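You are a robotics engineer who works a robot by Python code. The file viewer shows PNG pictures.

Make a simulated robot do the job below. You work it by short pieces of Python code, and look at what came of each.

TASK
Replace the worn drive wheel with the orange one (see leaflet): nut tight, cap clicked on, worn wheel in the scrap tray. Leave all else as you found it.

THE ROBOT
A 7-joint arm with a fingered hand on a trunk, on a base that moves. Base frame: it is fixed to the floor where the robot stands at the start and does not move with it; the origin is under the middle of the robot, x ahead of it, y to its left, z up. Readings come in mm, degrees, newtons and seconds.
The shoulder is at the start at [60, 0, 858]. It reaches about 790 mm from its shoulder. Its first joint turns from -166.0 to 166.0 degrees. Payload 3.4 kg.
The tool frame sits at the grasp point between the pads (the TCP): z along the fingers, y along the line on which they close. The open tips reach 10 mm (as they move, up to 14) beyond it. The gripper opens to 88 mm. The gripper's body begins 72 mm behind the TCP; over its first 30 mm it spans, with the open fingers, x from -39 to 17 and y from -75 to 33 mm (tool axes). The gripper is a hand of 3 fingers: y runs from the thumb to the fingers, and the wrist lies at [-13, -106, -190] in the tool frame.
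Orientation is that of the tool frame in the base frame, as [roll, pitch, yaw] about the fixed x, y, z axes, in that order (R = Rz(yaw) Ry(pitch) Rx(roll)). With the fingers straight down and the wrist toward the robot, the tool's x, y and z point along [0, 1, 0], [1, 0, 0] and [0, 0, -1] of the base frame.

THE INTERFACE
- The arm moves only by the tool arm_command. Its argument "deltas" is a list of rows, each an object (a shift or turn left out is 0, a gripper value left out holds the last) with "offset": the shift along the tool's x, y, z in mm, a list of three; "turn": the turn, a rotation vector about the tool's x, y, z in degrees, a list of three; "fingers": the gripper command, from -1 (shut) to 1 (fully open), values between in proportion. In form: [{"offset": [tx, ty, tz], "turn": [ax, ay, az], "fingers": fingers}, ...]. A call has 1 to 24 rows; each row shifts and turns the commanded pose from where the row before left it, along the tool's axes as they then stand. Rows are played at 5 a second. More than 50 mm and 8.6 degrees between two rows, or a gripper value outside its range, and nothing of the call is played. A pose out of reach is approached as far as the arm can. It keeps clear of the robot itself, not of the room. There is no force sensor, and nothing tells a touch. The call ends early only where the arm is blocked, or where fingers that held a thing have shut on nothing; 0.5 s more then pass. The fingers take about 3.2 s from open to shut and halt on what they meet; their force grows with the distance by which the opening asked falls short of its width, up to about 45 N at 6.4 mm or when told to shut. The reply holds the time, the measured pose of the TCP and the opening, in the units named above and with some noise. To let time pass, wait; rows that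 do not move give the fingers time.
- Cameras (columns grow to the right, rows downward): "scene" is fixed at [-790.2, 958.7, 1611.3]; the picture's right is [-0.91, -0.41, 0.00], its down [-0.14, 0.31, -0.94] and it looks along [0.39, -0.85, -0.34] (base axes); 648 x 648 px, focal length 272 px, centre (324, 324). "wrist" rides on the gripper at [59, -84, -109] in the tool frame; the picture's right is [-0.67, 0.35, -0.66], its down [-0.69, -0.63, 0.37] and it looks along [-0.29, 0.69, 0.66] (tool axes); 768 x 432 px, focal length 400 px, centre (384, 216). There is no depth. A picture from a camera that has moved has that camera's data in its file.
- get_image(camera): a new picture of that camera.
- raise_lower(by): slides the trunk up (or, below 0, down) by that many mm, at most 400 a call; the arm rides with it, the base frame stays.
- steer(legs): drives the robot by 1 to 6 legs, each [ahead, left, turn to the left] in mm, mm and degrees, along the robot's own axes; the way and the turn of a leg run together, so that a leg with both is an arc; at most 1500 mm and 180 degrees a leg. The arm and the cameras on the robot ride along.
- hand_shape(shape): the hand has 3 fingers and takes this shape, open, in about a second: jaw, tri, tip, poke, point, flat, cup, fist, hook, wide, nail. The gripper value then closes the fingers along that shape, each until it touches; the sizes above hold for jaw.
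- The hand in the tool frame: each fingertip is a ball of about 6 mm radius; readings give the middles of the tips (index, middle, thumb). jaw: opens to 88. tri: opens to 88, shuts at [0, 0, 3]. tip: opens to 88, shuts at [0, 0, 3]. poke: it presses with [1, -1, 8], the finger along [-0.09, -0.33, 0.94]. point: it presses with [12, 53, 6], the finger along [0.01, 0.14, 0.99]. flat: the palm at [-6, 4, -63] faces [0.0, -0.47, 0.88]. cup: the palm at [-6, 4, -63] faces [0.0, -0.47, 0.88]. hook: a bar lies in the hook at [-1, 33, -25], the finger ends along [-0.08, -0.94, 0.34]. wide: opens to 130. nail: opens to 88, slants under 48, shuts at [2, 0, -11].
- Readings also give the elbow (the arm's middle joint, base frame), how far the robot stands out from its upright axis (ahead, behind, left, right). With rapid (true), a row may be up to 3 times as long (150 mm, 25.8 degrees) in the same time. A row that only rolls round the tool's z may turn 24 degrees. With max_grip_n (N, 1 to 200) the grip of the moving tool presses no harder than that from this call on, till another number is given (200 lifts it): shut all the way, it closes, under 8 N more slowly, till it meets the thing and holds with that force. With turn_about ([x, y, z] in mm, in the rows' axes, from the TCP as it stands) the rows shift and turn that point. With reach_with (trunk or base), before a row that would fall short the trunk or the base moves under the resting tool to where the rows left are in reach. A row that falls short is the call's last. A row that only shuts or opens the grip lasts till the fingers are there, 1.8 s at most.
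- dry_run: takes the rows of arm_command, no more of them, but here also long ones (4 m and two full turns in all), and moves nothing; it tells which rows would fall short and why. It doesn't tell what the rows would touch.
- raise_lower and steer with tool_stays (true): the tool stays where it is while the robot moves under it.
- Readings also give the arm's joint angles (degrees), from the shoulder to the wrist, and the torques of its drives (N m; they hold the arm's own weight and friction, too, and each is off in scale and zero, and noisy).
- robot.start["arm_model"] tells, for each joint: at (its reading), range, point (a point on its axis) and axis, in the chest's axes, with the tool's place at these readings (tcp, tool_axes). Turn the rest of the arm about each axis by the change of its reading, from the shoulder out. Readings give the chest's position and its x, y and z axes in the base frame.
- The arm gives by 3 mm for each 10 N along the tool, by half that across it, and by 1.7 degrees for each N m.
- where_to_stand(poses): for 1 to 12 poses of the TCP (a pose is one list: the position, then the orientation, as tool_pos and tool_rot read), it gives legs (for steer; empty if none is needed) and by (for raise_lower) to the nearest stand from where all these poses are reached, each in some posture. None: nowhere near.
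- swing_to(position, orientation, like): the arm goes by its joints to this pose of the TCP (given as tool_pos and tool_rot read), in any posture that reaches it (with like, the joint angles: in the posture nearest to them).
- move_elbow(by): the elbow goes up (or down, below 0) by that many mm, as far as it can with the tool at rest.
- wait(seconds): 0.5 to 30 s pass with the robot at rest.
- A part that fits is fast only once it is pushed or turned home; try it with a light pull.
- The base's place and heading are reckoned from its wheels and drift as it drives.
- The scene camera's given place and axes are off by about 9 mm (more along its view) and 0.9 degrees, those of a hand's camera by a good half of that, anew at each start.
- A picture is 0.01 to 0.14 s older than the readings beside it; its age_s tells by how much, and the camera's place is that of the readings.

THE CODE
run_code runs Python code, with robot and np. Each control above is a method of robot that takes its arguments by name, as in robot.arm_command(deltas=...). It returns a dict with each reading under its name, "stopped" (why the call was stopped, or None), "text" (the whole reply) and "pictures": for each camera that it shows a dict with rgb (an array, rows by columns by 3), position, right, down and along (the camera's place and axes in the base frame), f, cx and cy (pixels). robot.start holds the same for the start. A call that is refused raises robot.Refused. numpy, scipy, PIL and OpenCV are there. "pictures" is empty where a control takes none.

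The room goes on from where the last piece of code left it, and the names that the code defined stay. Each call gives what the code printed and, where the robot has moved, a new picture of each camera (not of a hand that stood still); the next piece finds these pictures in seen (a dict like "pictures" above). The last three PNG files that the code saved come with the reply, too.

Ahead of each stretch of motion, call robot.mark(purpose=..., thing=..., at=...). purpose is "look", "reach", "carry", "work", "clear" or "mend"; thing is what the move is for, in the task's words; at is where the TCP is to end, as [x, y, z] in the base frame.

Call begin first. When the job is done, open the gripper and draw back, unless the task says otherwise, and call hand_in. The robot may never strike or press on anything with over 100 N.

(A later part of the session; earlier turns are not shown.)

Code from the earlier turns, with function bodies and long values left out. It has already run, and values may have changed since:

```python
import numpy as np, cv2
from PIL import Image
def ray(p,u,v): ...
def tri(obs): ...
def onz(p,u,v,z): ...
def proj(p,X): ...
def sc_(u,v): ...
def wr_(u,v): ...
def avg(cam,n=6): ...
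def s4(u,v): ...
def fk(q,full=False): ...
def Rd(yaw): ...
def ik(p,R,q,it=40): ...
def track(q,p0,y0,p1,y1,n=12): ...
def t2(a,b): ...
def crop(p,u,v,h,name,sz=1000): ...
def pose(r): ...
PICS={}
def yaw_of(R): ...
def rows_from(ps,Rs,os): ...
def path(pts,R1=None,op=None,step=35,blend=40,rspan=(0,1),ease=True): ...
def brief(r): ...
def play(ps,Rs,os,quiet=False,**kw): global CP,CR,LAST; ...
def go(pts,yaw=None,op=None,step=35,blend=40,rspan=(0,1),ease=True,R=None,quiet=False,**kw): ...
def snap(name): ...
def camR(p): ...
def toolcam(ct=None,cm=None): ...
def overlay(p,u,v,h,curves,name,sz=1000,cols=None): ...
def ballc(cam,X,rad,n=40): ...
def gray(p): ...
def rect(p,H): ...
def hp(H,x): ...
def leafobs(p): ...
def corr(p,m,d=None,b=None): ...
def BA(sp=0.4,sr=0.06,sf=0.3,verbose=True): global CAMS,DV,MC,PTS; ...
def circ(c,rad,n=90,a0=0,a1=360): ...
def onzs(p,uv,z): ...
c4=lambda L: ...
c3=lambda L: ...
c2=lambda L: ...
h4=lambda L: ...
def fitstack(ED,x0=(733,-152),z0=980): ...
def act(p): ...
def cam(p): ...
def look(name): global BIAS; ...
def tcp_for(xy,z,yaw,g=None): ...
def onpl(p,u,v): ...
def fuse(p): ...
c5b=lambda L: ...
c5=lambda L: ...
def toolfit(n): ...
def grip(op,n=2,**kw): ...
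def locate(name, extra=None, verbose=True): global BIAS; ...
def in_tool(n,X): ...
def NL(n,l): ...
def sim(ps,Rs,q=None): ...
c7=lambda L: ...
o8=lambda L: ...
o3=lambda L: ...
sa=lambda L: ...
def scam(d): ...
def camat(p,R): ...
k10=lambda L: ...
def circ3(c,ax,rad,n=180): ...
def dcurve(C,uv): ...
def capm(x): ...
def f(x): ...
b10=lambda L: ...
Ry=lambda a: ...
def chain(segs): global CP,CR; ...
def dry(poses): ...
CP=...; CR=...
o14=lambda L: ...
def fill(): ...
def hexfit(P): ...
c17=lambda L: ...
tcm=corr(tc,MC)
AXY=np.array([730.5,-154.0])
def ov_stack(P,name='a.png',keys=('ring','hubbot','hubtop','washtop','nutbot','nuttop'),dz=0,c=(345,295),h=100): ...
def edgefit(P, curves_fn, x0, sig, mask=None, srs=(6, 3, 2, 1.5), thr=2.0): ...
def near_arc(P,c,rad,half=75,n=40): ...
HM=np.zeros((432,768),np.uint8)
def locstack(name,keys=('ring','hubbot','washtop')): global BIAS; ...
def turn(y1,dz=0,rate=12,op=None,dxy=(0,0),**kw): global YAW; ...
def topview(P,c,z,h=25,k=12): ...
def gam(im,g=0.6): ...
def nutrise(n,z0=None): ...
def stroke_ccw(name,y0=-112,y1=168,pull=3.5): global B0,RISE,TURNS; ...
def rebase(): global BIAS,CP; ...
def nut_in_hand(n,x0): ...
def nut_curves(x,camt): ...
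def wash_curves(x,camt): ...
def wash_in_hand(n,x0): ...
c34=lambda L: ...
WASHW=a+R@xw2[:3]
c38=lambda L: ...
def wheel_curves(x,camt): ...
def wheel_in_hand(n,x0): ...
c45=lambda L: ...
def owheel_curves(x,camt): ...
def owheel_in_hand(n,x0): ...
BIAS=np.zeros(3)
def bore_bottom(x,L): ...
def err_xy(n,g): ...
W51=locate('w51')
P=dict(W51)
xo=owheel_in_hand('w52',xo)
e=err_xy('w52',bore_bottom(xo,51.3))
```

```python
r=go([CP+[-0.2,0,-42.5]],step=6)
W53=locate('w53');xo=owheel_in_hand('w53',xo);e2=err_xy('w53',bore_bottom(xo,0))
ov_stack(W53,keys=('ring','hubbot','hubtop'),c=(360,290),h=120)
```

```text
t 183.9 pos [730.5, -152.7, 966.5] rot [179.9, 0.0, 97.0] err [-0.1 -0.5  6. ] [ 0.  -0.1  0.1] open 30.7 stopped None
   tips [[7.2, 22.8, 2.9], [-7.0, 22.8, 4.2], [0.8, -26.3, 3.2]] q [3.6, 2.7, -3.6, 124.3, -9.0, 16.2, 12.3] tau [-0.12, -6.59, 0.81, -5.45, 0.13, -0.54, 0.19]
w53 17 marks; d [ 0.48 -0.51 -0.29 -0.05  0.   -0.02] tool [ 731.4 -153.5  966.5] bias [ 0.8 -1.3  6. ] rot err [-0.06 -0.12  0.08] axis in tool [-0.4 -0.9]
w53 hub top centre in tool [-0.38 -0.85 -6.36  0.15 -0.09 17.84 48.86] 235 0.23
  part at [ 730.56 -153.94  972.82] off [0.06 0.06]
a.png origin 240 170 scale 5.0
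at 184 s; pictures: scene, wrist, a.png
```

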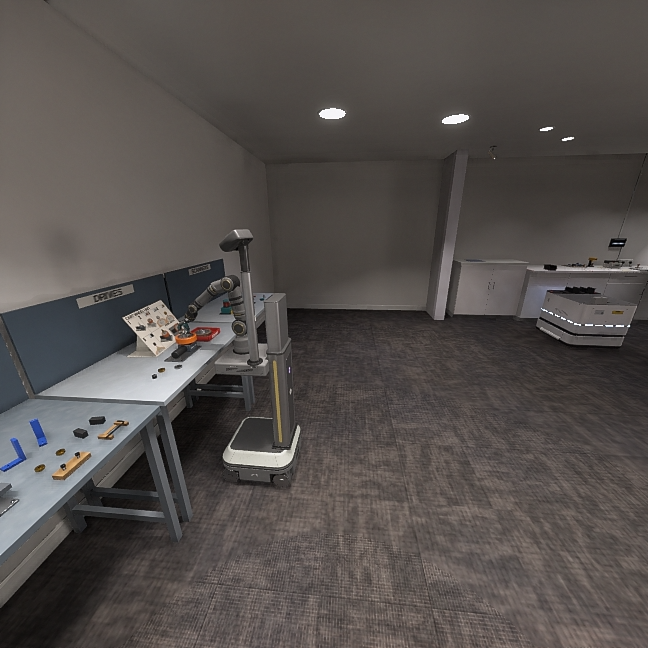

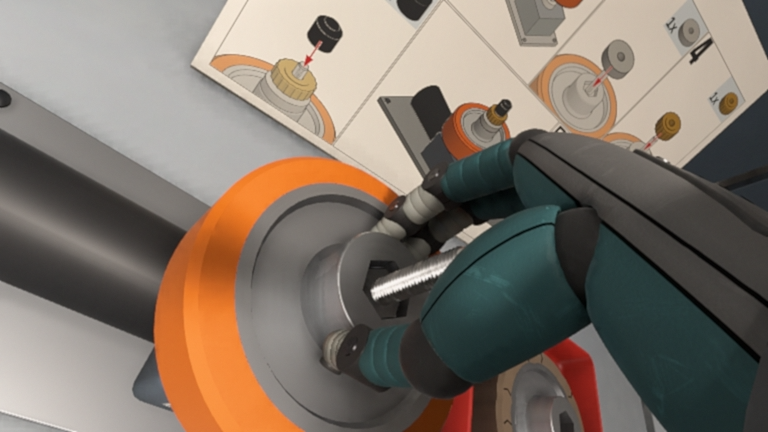

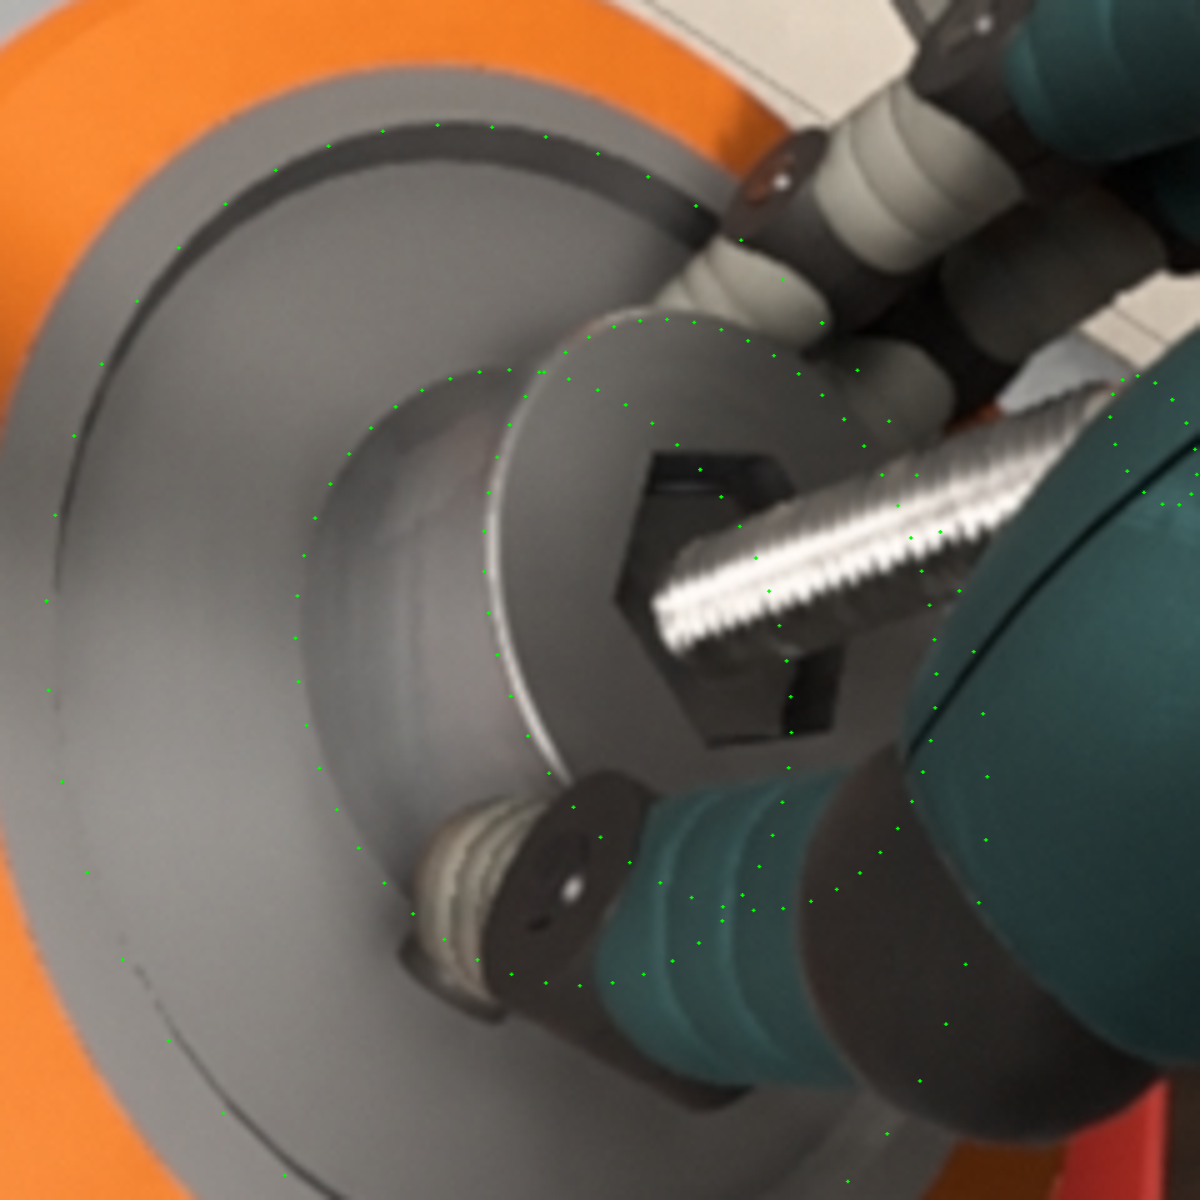

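```python
def hexdepth(n,x,ang):
    # depth of the shaft's hex top under the hub top, from the stud's foot
    P=PICS[n]
    def cv(d):
        c=np.array([x[0],x[1],x[2]+d[0]]);az=np.degrees(np.arctan2(tcm['position'][1]-c[1],tcm['position'][0]-c[0]));return [proj(tcm,circ(c,5.0,20,az-25,az+25))]
    return edgefit(P,cv,[4.0],np.array([5.]),srs=(3,2,1.5))
x40=wheel_in_hand('w40',[-0.6,-1.6,-6.8,0,0])
print(hexdepth('w40',x40,0),hexdepth('w53',xo,0))
sv=(DV['w40'],CAMS['w40'],BIAS);locate('w40');err_xy('w40',x40[:3]);DV['w40'],CAMS['w40'],BIAS=sv
A=Image.fromarray(gam(PICS['w40']['rgb'],.6)).crop((350,250,425,330)).resize((600,640),Image.BICUBIC);B=Image.fromarray(gam(PICS['w53']['rgb'],.6)).crop((350,250,425,330)).resize((600,640),Image.BICUBIC)
Image.fromarray(np.hstack([A,B])).save('a.png')
```

```text
w40 hub top centre in tool [-0.57 -1.6  -6.84  0.25 -0.07] 145 0.23
(array([3.37090303]), 20, 0.01) (array([3.78851957]), 20, 0.24)
w40 19 marks; d [-0.49 -0.68 -0.4  -0.1  -0.01  0.06] tool [ 731.9 -153.   965.4] bias [0.7 0.3 2.4] rot err [ 0.17 -0.34 -0.04] axis in tool [-0.5 -1.7]
  part at [ 730.55 -154.08  972.24] off [ 0.05 -0.08]
at 184 s; pictures: a.png
```

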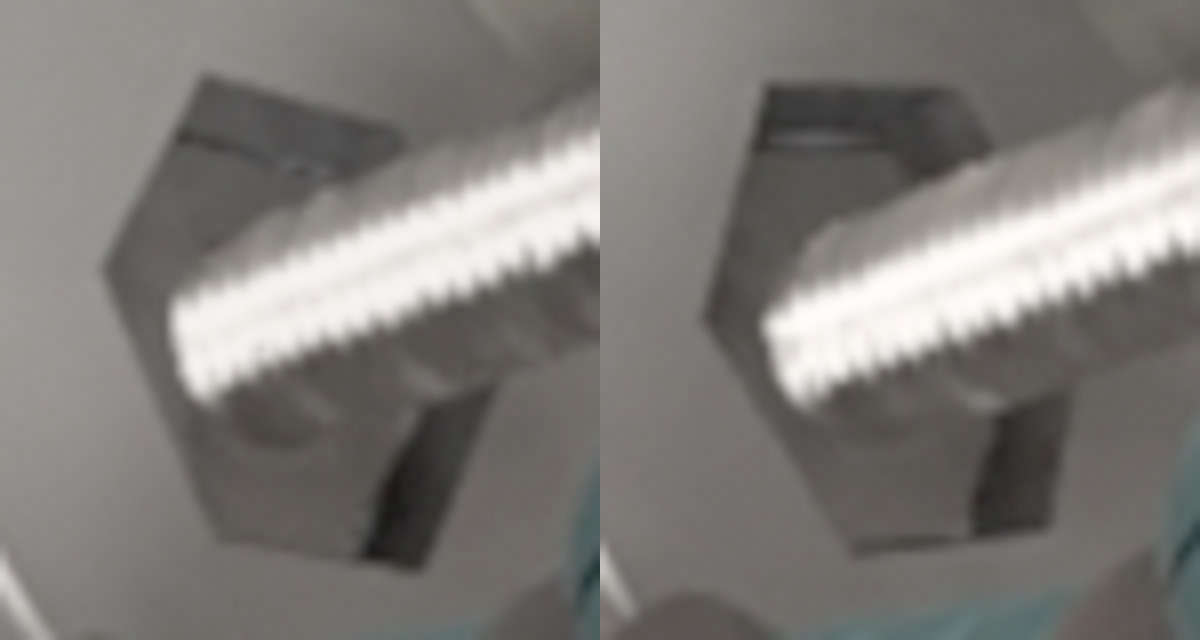

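```python
r=go([CP+[0,0,-5]],step=2.5,ease=False)
W54=locate('w54');xo=owheel_in_hand('w54',xo);e2=err_xy('w54',bore_bottom(xo,0));print(hexdepth('w54',xo,0))
```

```text
t 184.6 pos [731.0, -152.1, 967.0] rot [179.6, -0.1, 96.9] err [ 0.4  0.1 11.5] [ 0.1 -0.4 -0. ] open 30.9 stopped None
   tips [[7.2, 22.8, 2.9], [-6.7, 23.0, 2.4], [0.8, -26.3, 3.2]] q [3.6, 2.8, -3.6, 124.6, -9.3, 15.6, 12.7] tau [-0.15, -1.45, 0.88, -0.03, 0.03, 1.0, 0.06]
w54 17 marks; d [-0.29 -0.28 -0.75 -0.04  0.03 -0.02] tool [ 731.3 -153.3  965.7] bias [ 0.7 -1.2 10.2] rot err [ 0.06 -0.42  0.03] axis in tool [-0.5 -0.9]
w54 hub top centre in tool [-0.47 -0.71 -6.94  0.39 -0.13 17.89 48.88] 232 0.21
  part at [ 730.65 -153.91  972.65] off [0.15 0.09]
(array([3.77547145]), 20, 0.24)
at 185 s; pictures: scene, wrist
```

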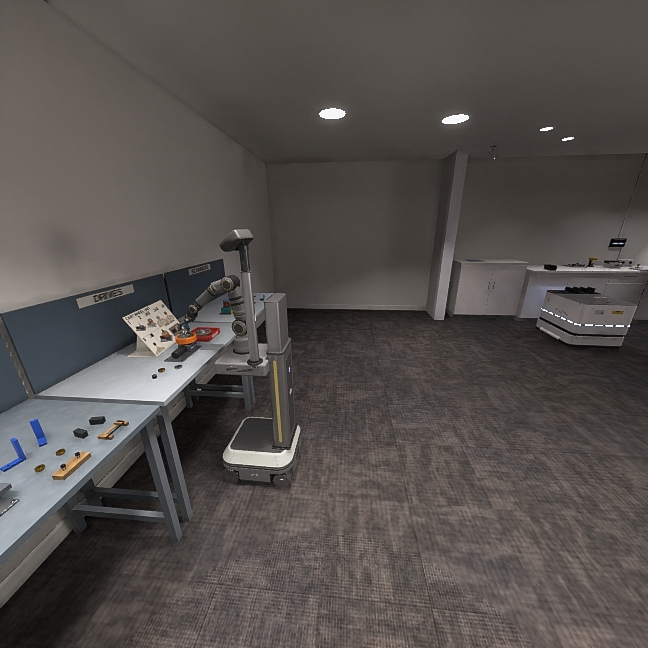

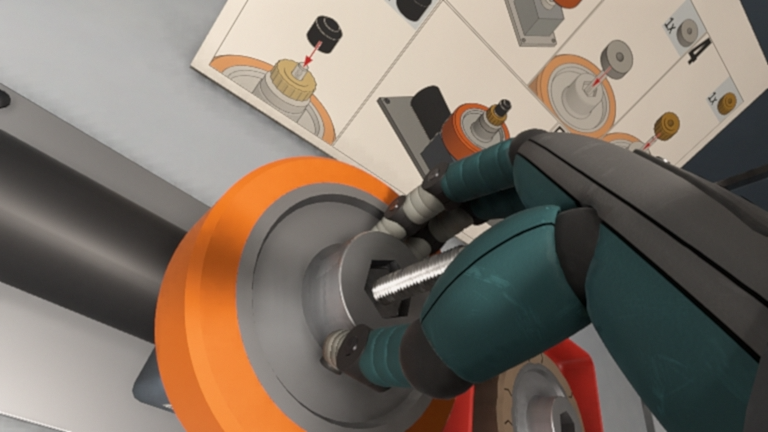

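```python
robot.mark(purpose='clear',thing='orange wheel',at=[*AXY,1040])
p1=CP+[0,0,5];p2=CP+[0,0,8.5]
r=play([p1,p2,p2],[CR]*3,[None,None,60])
W55=locate('w55');xo2=owheel_in_hand('w55',xo);err_xy('w55',bore_bottom(xo2,0))
BIAS=np.array([0,-0.5,BIAS[2]]);rebase()
robot.mark(purpose='reach',thing='washer',at=[*WASHW[:2].round(),860])
pw=tcp_for(WASHW[:2],880,10,[0,-0.7,0])
pp=path([[*CP[:2],1065],[*pw[:2],1000],pw],Rd(10),op=58,step=32,blend=45)
print(np.array(pp[0]).round()[:7])
r=play(*pp);YAW=10
W56=locate('w56');xw=wash_in_hand('w56',np.r_[in_tool('w56',WASHW),0,0,5.5,9.3]);xw=wash_in_hand('w56',xw);overlay(W56,345,300,80,wash_curves(xw,tcm),'b.png',1120)
```

```text
t 187.4 pos [729.9, -152.9, 965.9] rot [179.8, 0.0, 96.9] err [-0.7 -0.7  1.9] [ 0.  -0.2 -0. ] open 61.8 stopped None
   tips [[8.0, 35.5, 4.5], [-9.0, 35.5, 2.5], [0.1, -37.5, 2.7]] q [3.5, 2.6, -3.6, 124.6, -9.2, 16.1, 12.6] tau [-0.14, -6.11, 0.46, -4.93, 0.02, -0.38, 0.1]
w55 17 marks; d [ 0.44  0.2  -0.32  0.03  0.04 -0.02] tool [ 730.5 -153.6  965.9] bias [-0.1 -1.4  1.9] rot err [-0.04 -0.12 -0.  ] axis in tool [-0.4 -0. ]
w55 hub top centre in tool [-0.3   0.09 -6.81  0.1  -0.09 17.77 48.83] 238 0.22
  part at [ 730.58 -153.86  972.66] off [0.08 0.14]
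[[ 731. -153.  977.]
 [ 731. -153.  998.]
 [ 730. -152. 1029.]
 [ 721. -140. 1054.]
 [ 703. -116. 1053.]
 [ 685.  -92. 1044.]
 [ 666.  -69. 1036.]]
t 191.1 pos [583.5, 37.7, 878.7] rot [180.0, 0.2, 100.1] err [-1.1 -0.9 -1.3] [-0.2 -0.   0.1] open 60.2 stopped None
   tips [[6.8, 34.9, 3.8], [-7.5, 35.1, 3.0], [0.4, -36.2, 2.9]] q [-7.8, 14.7, 31.5, 132.6, -81.5, 33.3, 116.1] tau [0.58, -6.95, 0.57, -4.04, -0.31, 0.08, 0.12]
w56 8 marks; d [ 0.09  0.02 -0.   -0.02 -0.01  0.02] tool [583.3  37.4 878.5] bias [-1.3 -1.2 -1.5] rot err [-0.19 -0.09  0.06] axis in tool [-214.1  111.5]
w56 washer top centre in tool [ 1.15  0.93 18.74  0.11  0.2   5.47  9.18] 176 0.0
w56 washer top centre in tool [ 1.16  0.92 18.73  0.12  0.21  5.47  9.17] 176 0.0
b.png origin 265 220 scale 7.0
at 191 s; pictures: scene, wrist, b.png
```

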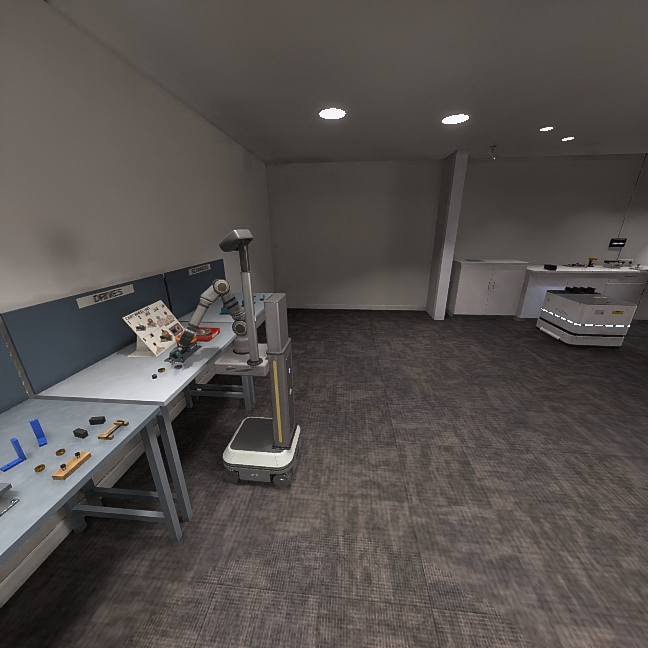

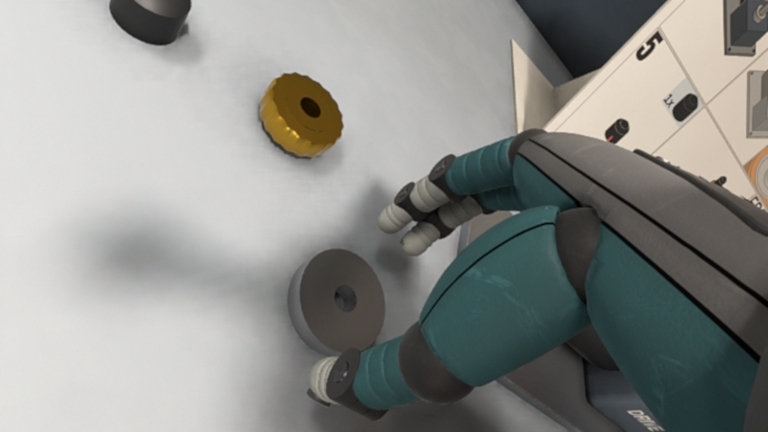

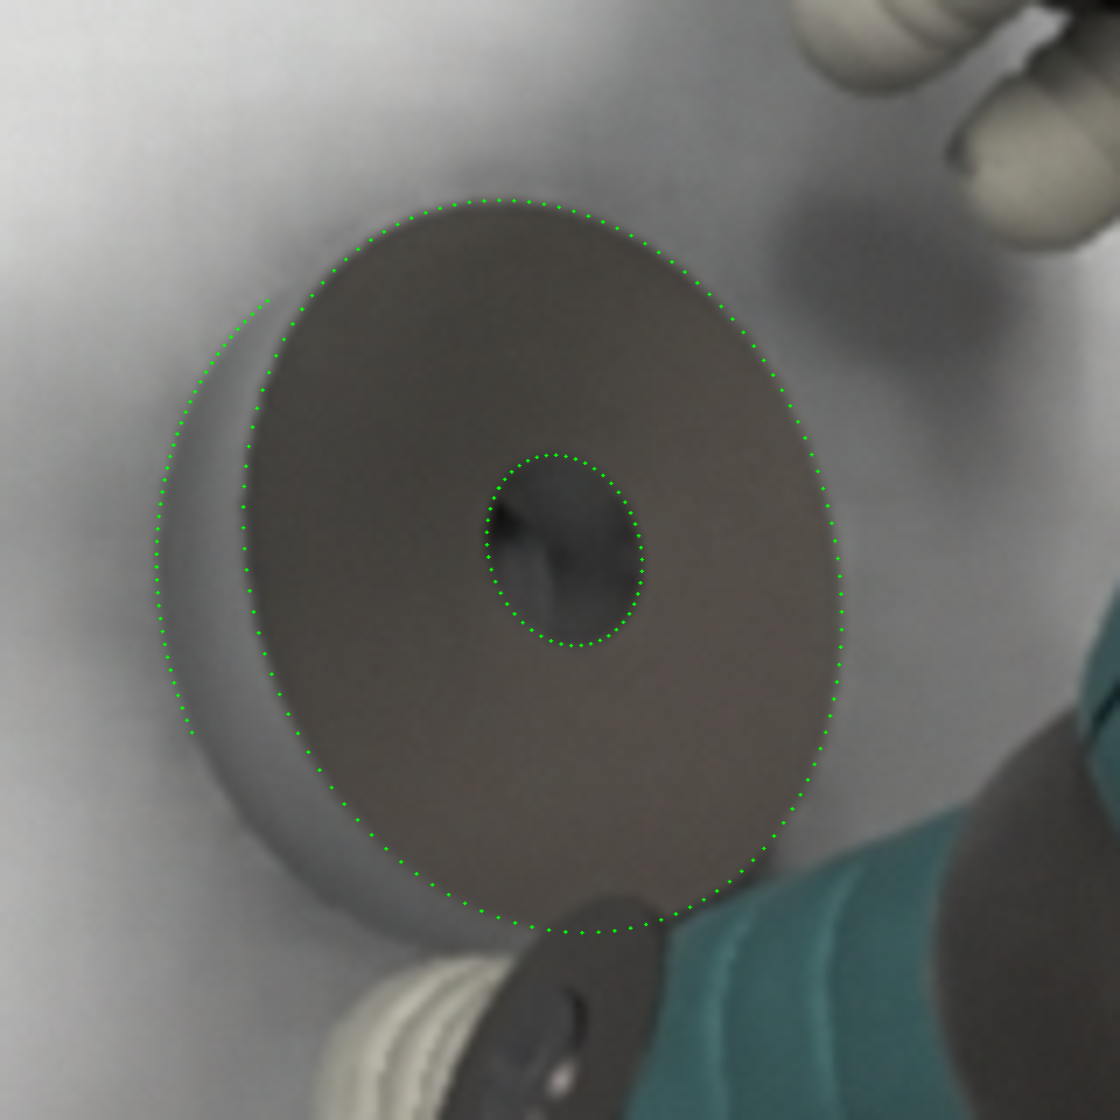

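```python
want=np.array([0,-0.7,-0.3])
r=go([CP+CR@(xw[:3]-want)+[0,0,-1]],step=6,op=50)
W57=locate('w57');xw=wash_in_hand('w57',np.r_[0,-0.7,0.5,0,0,5.5,9.2]);xw=wash_in_hand('w57',xw);overlay(W57,365,295,75,wash_curves(xw,tcm),'b.png',1050)
```

```text
t 192.6 pos [583.2, 38.8, 859.4] rot [179.9, 0.1, 100.0] err [-2.8 -1.2 -0.6] [-0.1 -0.1  0. ] open 51.0 stopped None
   tips [[6.8, 30.8, 4.3], [-8.2, 29.5, 2.4], [0.1, -32.4, 2.5]] q [-9.4, 19.0, 30.0, 132.1, -88.1, 34.3, 122.6] tau [-0.11, -6.74, 1.14, -3.85, -0.25, 0.01, 0.13]
w57 6 marks; d [-0.11 -0.16  0.43 -0.02 -0.04 -0.01] tool [583.6  39.  859.8] bias [-2.3 -1.  -0.2] rot err [-0.17 -0.18  0.04] axis in tool [-215.6  111. ]
w57 washer top centre in tool [-0.5   0.22  0.29 -0.3   0.28  5.48  9.2 ] 157 0.05
w57 washer top centre in tool [-0.52  0.25  0.34 -0.35  0.33  5.48  9.2 ] 157 0.04
b.png origin 290 220 scale 7.0
at 193 s; pictures: scene, wrist, b.png
```

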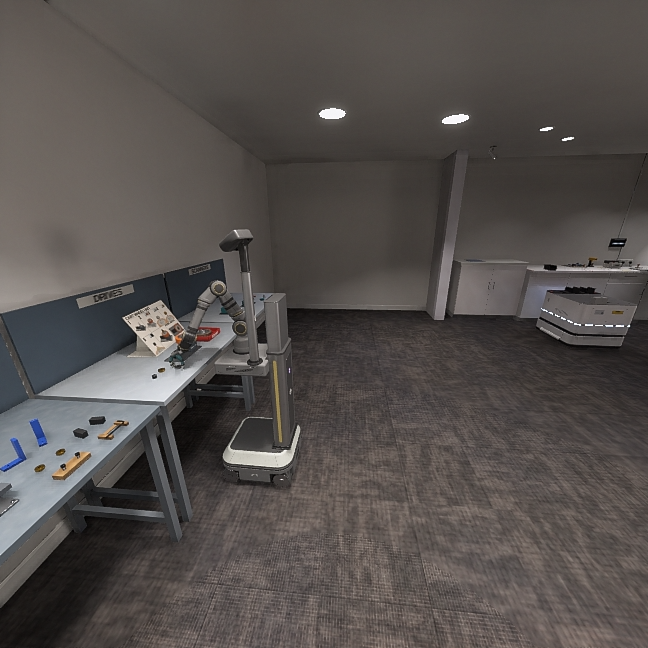

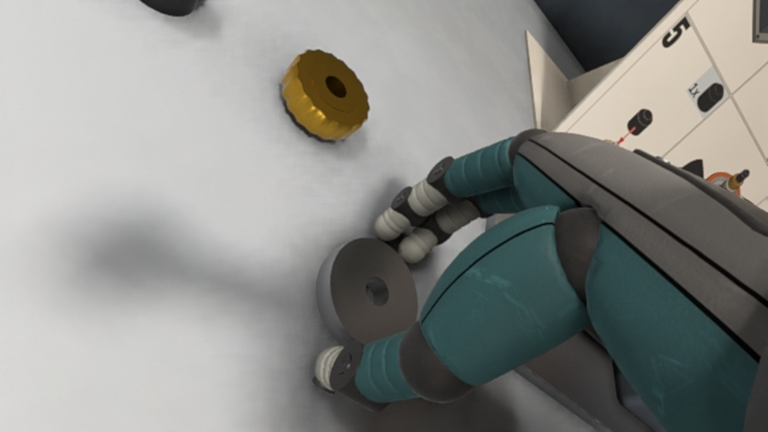

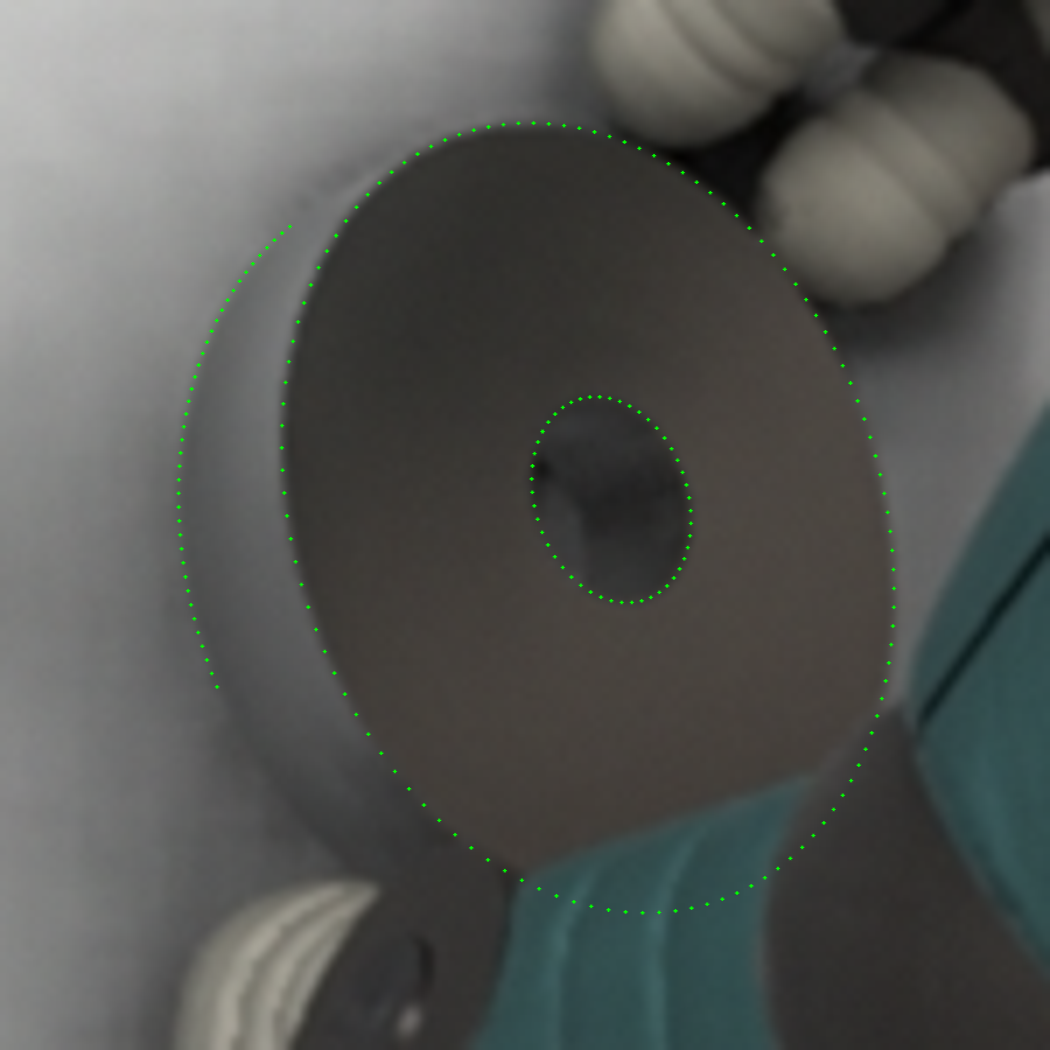

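```python
p1=CP+[0,0,-0.8]
r=play([p1]*4,[CR]*4,[50,0,0,0],max_grip_n=7.5)
W58=locate('w58');xw=wash_in_hand('w58',xw)
robot.mark(purpose='carry',thing='washer',at=[*AXY,981])
r=go([CP+[0,0,25]],step=8)
W59=locate('w59');xw=wash_in_hand('w59',xw);xw=wash_in_hand('w59',xw);overlay(W59,365,295,75,wash_curves(xw,tcm),'b.png',1050)
```

```text
t 194.3 pos [583.1, 38.8, 859.5] rot [179.9, 0.1, 100.1] err [-2.9 -1.2  0.3] [-0.1 -0.1  0.1] open 34.5 stopped None
   tips [[7.1, 21.7, 2.8], [-7.7, 21.6, 3.1], [-0.7, -25.5, 3.0]] q [-9.4, 18.9, 30.0, 132.2, -88.2, 34.2, 122.7] tau [0.76, -6.32, 0.91, -3.09, 0.07, -0.08, 0.02]
w58 6 marks; d [-0.11 -0.16  0.56 -0.01 -0.04 -0.02] tool [583.5  39.  860. ] bias [-2.5 -1.   0.8] rot err [-0.13 -0.18  0.11] axis in tool [-215.8  110.8]
w58 washer top centre in tool [-0.4  -0.6   0.36  0.03  0.05  5.49  9.25] 152 0.02
t 195.9 pos [584.1, 40.5, 883.5] rot [180.0, 0.2, 100.1] err [-1.9  0.5 -0.7] [-0.2 -0.   0.1] open 34.8 stopped None
   tips [[7.1, 21.7, 2.8], [-7.7, 21.6, 3.1], [0.2, -25.6, 2.4]] q [-7.8, 14.3, 31.5, 131.9, -79.6, 33.4, 114.2] tau [0.5, -8.06, 1.0, -4.49, -0.24, 0.18, 0.08]
w59 10 marks; d [-0.   -0.58 -0.16  0.02  0.02 -0.03] tool [584.4  39.6 883.2] bias [-1.5 -0.4 -1. ] rot err [-0.19 -0.05  0.07] axis in tool [-216.1  110. ]
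w59 washer top centre in tool [-0.28 -1.37 -0.07  0.25 -0.06  5.52  9.29] 151 0.02
w59 washer top centre in tool [-0.24 -1.43 -0.15  0.33 -0.04  5.52  9.27] 151 0.03
b.png origin 290 220 scale 7.0
at 196 s; pictures: scene, wrist, b.png
```

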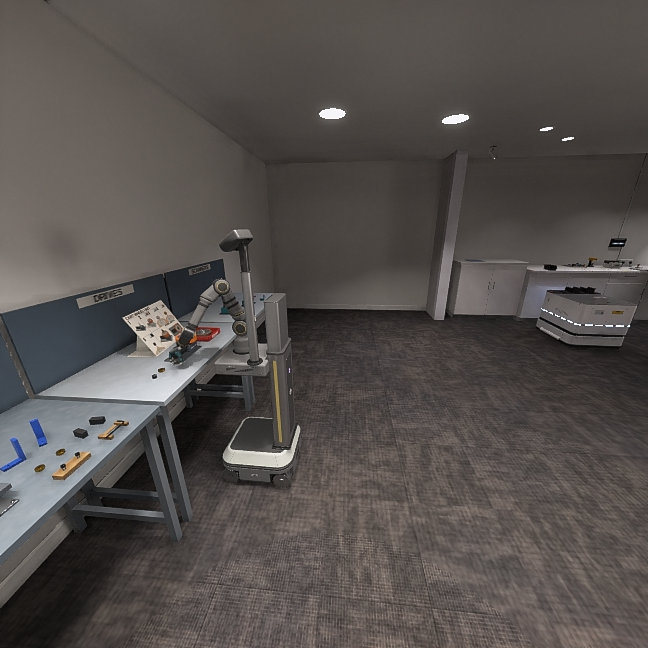

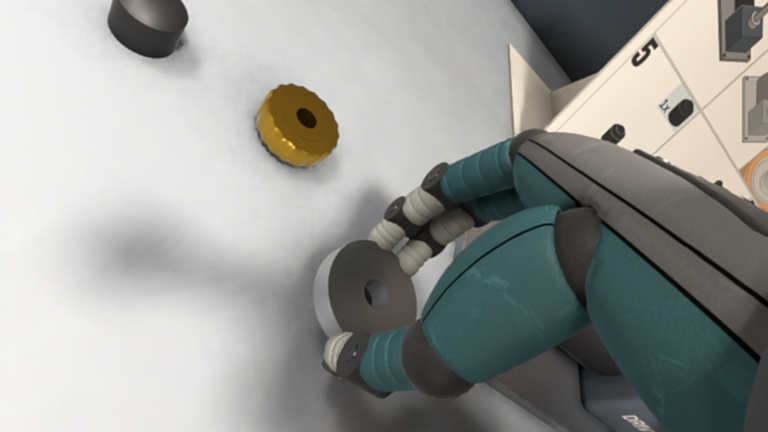

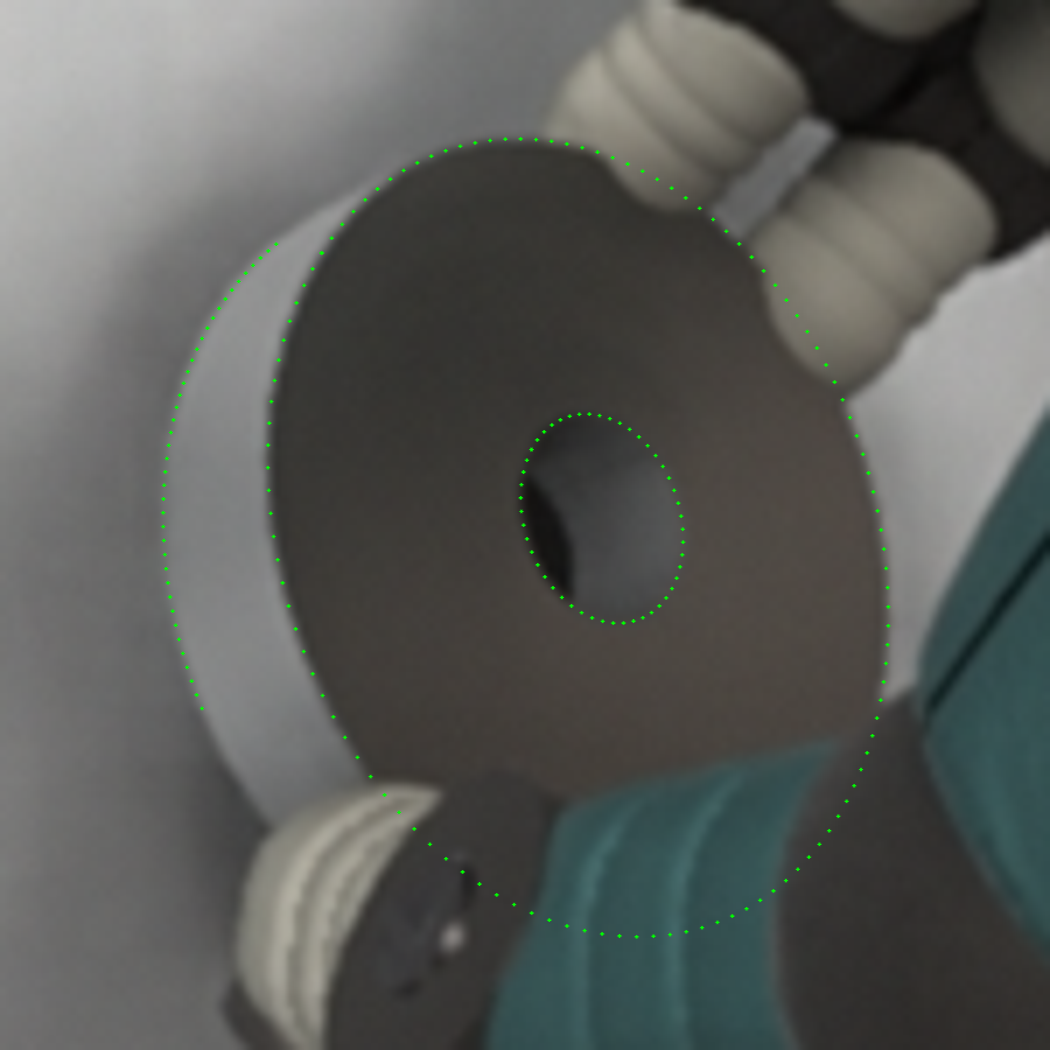

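```python
BIAS=np.array([-1.0,-0.5,-0.7]);rebase()
ph=tcp_for(AXY,1027,15,[xw[0],xw[1],0])
r=go([[*CP[:2],1010],[*ph[:2],1062],ph],yaw=15,step=30,blend=60);YAW=15
ZH=972.6
HM3=HM.copy();cv2.circle(HM3,(368,290),62,255,-1)
def locwheel(name):
    global BIAS
    P=locate(name,verbose=False);p=PICS[name]
    Xs=[near_arc(P,[*AXY,ZH-16],48.83,150,160),near_arc(P,[*AXY,ZH-19.9],23.9,70,30)]
    d,n,e=edgefit(p,lambda d:[proj(corr(p,MC,d),X) for X in Xs],DV[name],np.array([1,1,1,.04,.04,.04]),HM3,srs=(4,3,2,1.5))
    d0=DV[name];DV[name]=d;CAMS[name]=corr(p,MC,d);a,R=toolfit(name);BIAS=a-p['CP']
    print(name,n,e,'change',(d-d0).round(2),'tool',a.round(1),'yaw',round(yaw_of(R),1),'bias',BIAS.round(1),'axis in tool',(R.T@(np.r_[AXY,a[2]]-a)).round(1)[:2])
    return CAMS[name]
W60=locwheel('w60');xw=wash_in_hand('w60',xw);e=err_xy('w60',bore_bottom(xw,9.2))
overlay(W60,335,300,100,wash_curves(xw,tcm)+[proj(W60,circ([*AXY,ZH-16],48.83)),proj(W60,circ([*AXY,968.8],5,24))],'a.png',1200)
```

```text
t 199.4 pos [732.9, -152.9, 1025.5] rot [180.0, 0.0, 104.8] err [ 1.1  0.5 -1.5] [ 0.   0.  -0.2] open 35.2 stopped None
   tips [[7.1, 21.7, 2.8], [-7.7, 21.6, 3.1], [0.8, -25.9, 1.3]] q [1.5, -2.3, -8.2, 117.9, 7.2, 27.7, -11.4] tau [0.21, -7.1, 0.49, -5.86, -0.01, -0.59, 0.16]
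w60 130 0.01 change [-0.04 -0.1  -0.41  0.   -0.   -0.  ] tool [ 733.6 -153.7 1025.3] yaw 14.8 bias [ 1.8 -0.3 -1.7] axis in tool [ 0.5 -3.1]
w60 washer top centre in tool [ 0.07 -1.18 -0.09  0.85  1.29  5.58  9.3 ] 154 0.11
  part at [ 732.26 -153.73 1016.16] off [1.76 0.27]
a.png origin 235 200 scale 6.0
at 199 s; pictures: scene, wrist, a.png
```

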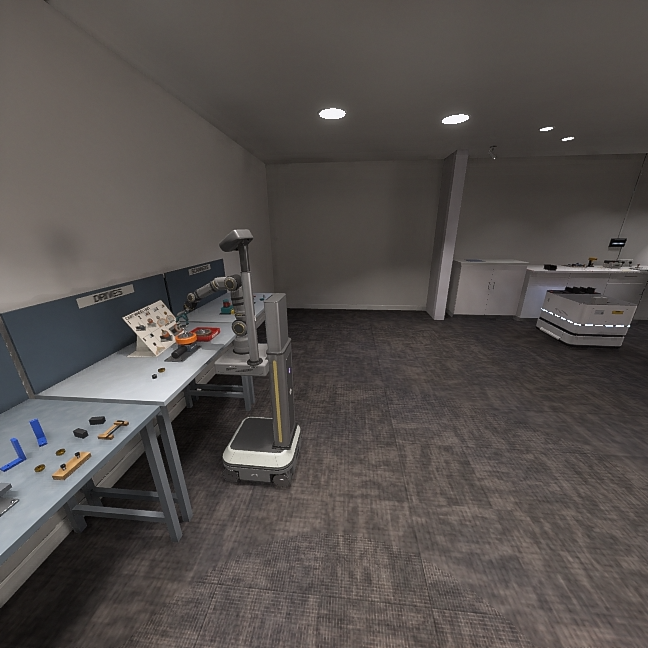

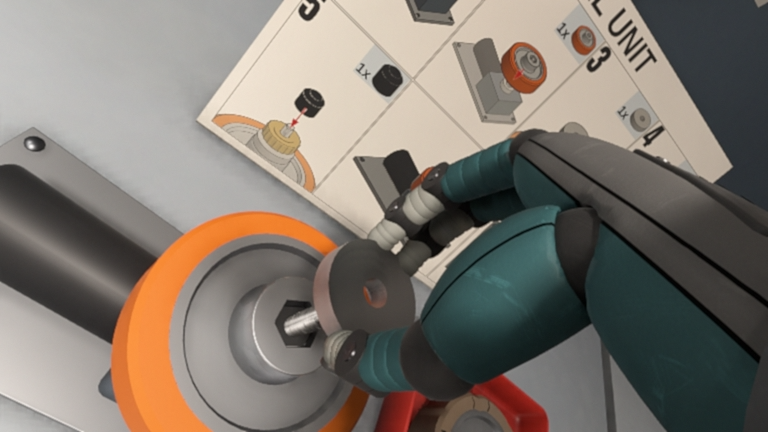

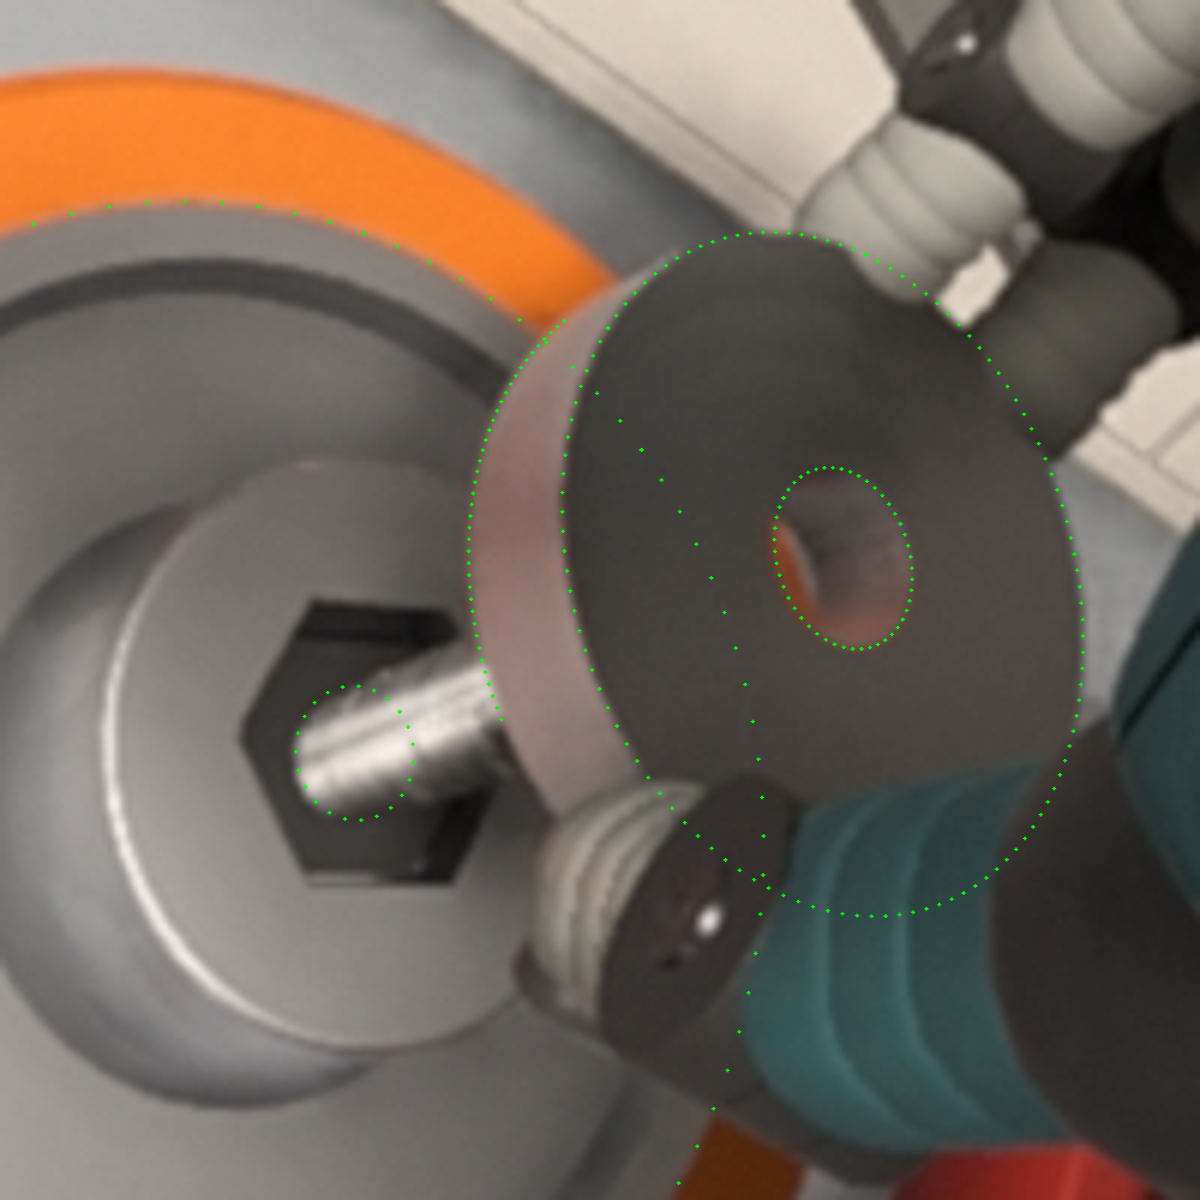

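```python
r=go([CP+e*0.7+[0,0,-4]],step=2.2,ease=False)
W61=locwheel('w61');xw=wash_in_hand('w61',xw);e=err_xy('w61',bore_bottom(xw,9.2))
if np.linalg.norm(e)<0.9:
    r=go([CP+e*0.6+[0,0,-1.5],CP+e*0.6+[0,0,-9]],step=2.3,blend=1,ease=False)
    W62=locwheel('w62');xw=wash_in_hand('w62',xw);e=err_xy('w62',bore_bottom(xw,9.2))
    overlay(W62,335,300,100,wash_curves(xw,tcm),'a.png',1000)
```

```text
t 200.1 pos [731.4, -152.5, 1022.6] rot [179.9, 0.0, 104.8] err [ 0.8  1.1 -0.4] [ 0.  -0.1 -0.2] open 34.2 stopped None
   tips [[7.1, 21.7, 2.8], [-7.7, 21.6, 3.1], [-0.1, -27.0, 3.0]] q [1.5, -2.3, -8.1, 118.5, 7.2, 27.0, -11.3] tau [0.41, -7.46, 0.36, -5.69, 0.06, -0.55, 0.11]
w61 128 0.01 change [-0.02 -0.04 -0.37  0.   -0.   -0.  ] tool [ 732.6 -153.  1022.1] yaw 14.8 bias [ 2.   0.6 -0.9] axis in tool [-0.5 -2.3]
w61 washer top centre in tool [-0.3  -1.62 -0.31  0.52  1.47  5.53  9.24] 147 0.2
  part at [ 731.02 -153.45 1013.18] off [0.52 0.55]
t 201.2 pos [730.1, -152.4, 1013.1] rot [180.0, 0.0, 104.8] err [-0.2  1.5 -0.9] [ 0.   0.  -0.2] open 34.8 stopped None
   tips [[7.1, 21.7, 2.8], [-7.7, 21.6, 3.1], [1.3, -25.6, 1.9]] q [1.5, -1.7, -8.2, 119.8, 8.0, 25.2, -12.0] tau [0.71, -6.69, -0.03, -5.92, 0.15, -0.57, 0.07]
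w62 129 0.03 change [ 0.01 -0.14 -0.54  0.01 -0.   -0.  ] tool [ 731.3 -153.  1012.5] yaw 14.7 bias [ 1.   0.9 -1.5] axis in tool [-0.8 -1. ]
w62 washer top centre in tool [-0.22 -1.31 -0.03  0.41  1.59  5.44  9.3 ] 151 0.22
  part at [ 730.   -153.32 1003.35] off [-0.5   0.68]
a.png origin 235 200 scale 5.0
at 201 s; pictures: scene, wrist, a.png
```

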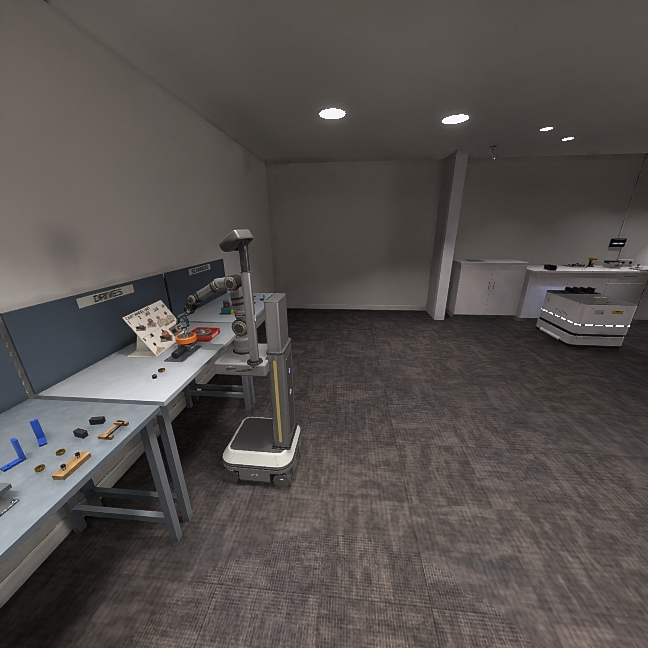

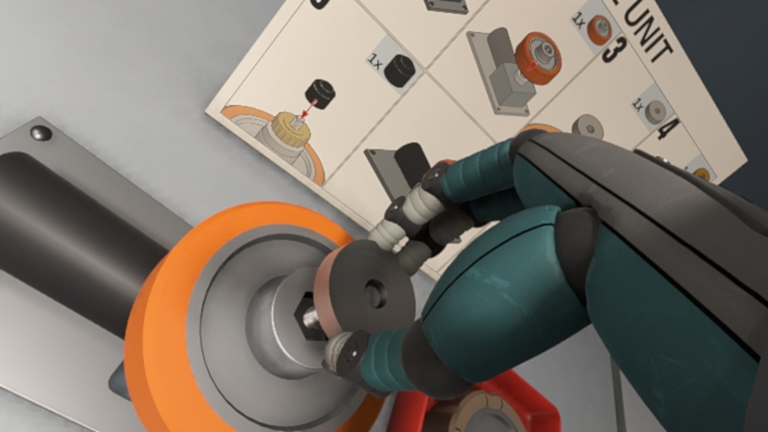

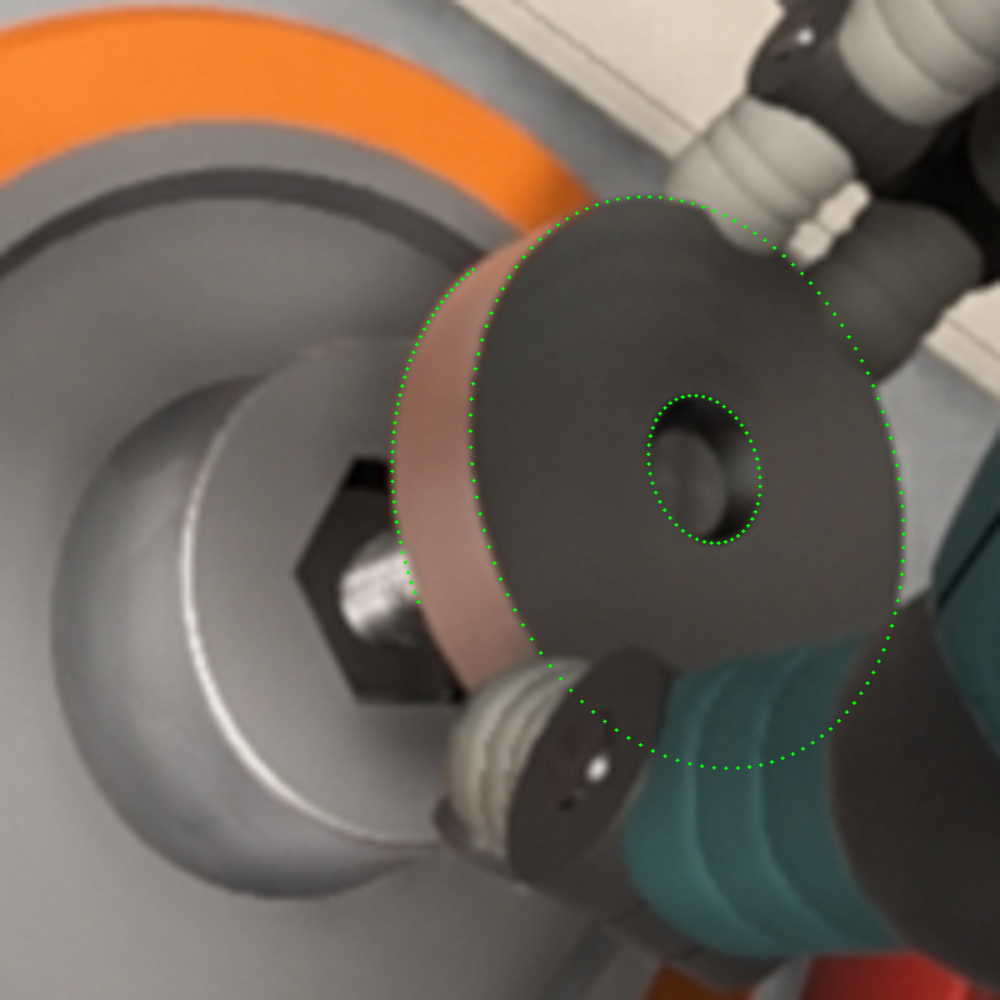

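```python
r=go([CP+[0.2,-0.5,-5],CP+[0.2,-0.5,-33]],step=6,blend=2)
W63=locwheel('w63');xw=wash_in_hand('w63',xw);e=err_xy('w63',bore_bottom(xw,0))
overlay(W63,350,295,100,wash_curves(xw,tcm),'a.png',1000)
```

```text
t 203.2 pos [731.7, -153.9, 980.9] rot [179.9, 0.0, 104.8] err [ 1.2  0.5 -0.1] [ 0.  -0.1 -0.2] open 35.0 stopped None
   tips [[7.1, 21.7, 2.8], [-7.7, 21.6, 3.1], [1.1, -25.9, 2.5]] q [1.7, 1.4, -8.4, 122.7, 12.2, 19.3, -16.4] tau [0.64, -7.08, -0.08, -4.69, -0.1, -0.32, 0.08]
w63 120 0.02 change [-0.03 -0.21 -0.45  0.   -0.   -0.  ] tool [ 731.8 -154.4  981.2] yaw 14.8 bias [1.3 0.  0.2] axis in tool [ 0.7 -1.2]
w63 washer top centre in tool [ 0.33 -1.41 -0.58  0.6  -0.74  5.5  10.79] 132 0.42
  part at [ 730.37 -154.45  981.8 ] off [-0.13 -0.45]
a.png origin 250 195 scale 5.0
at 203 s; pictures: scene, wrist, a.png
```

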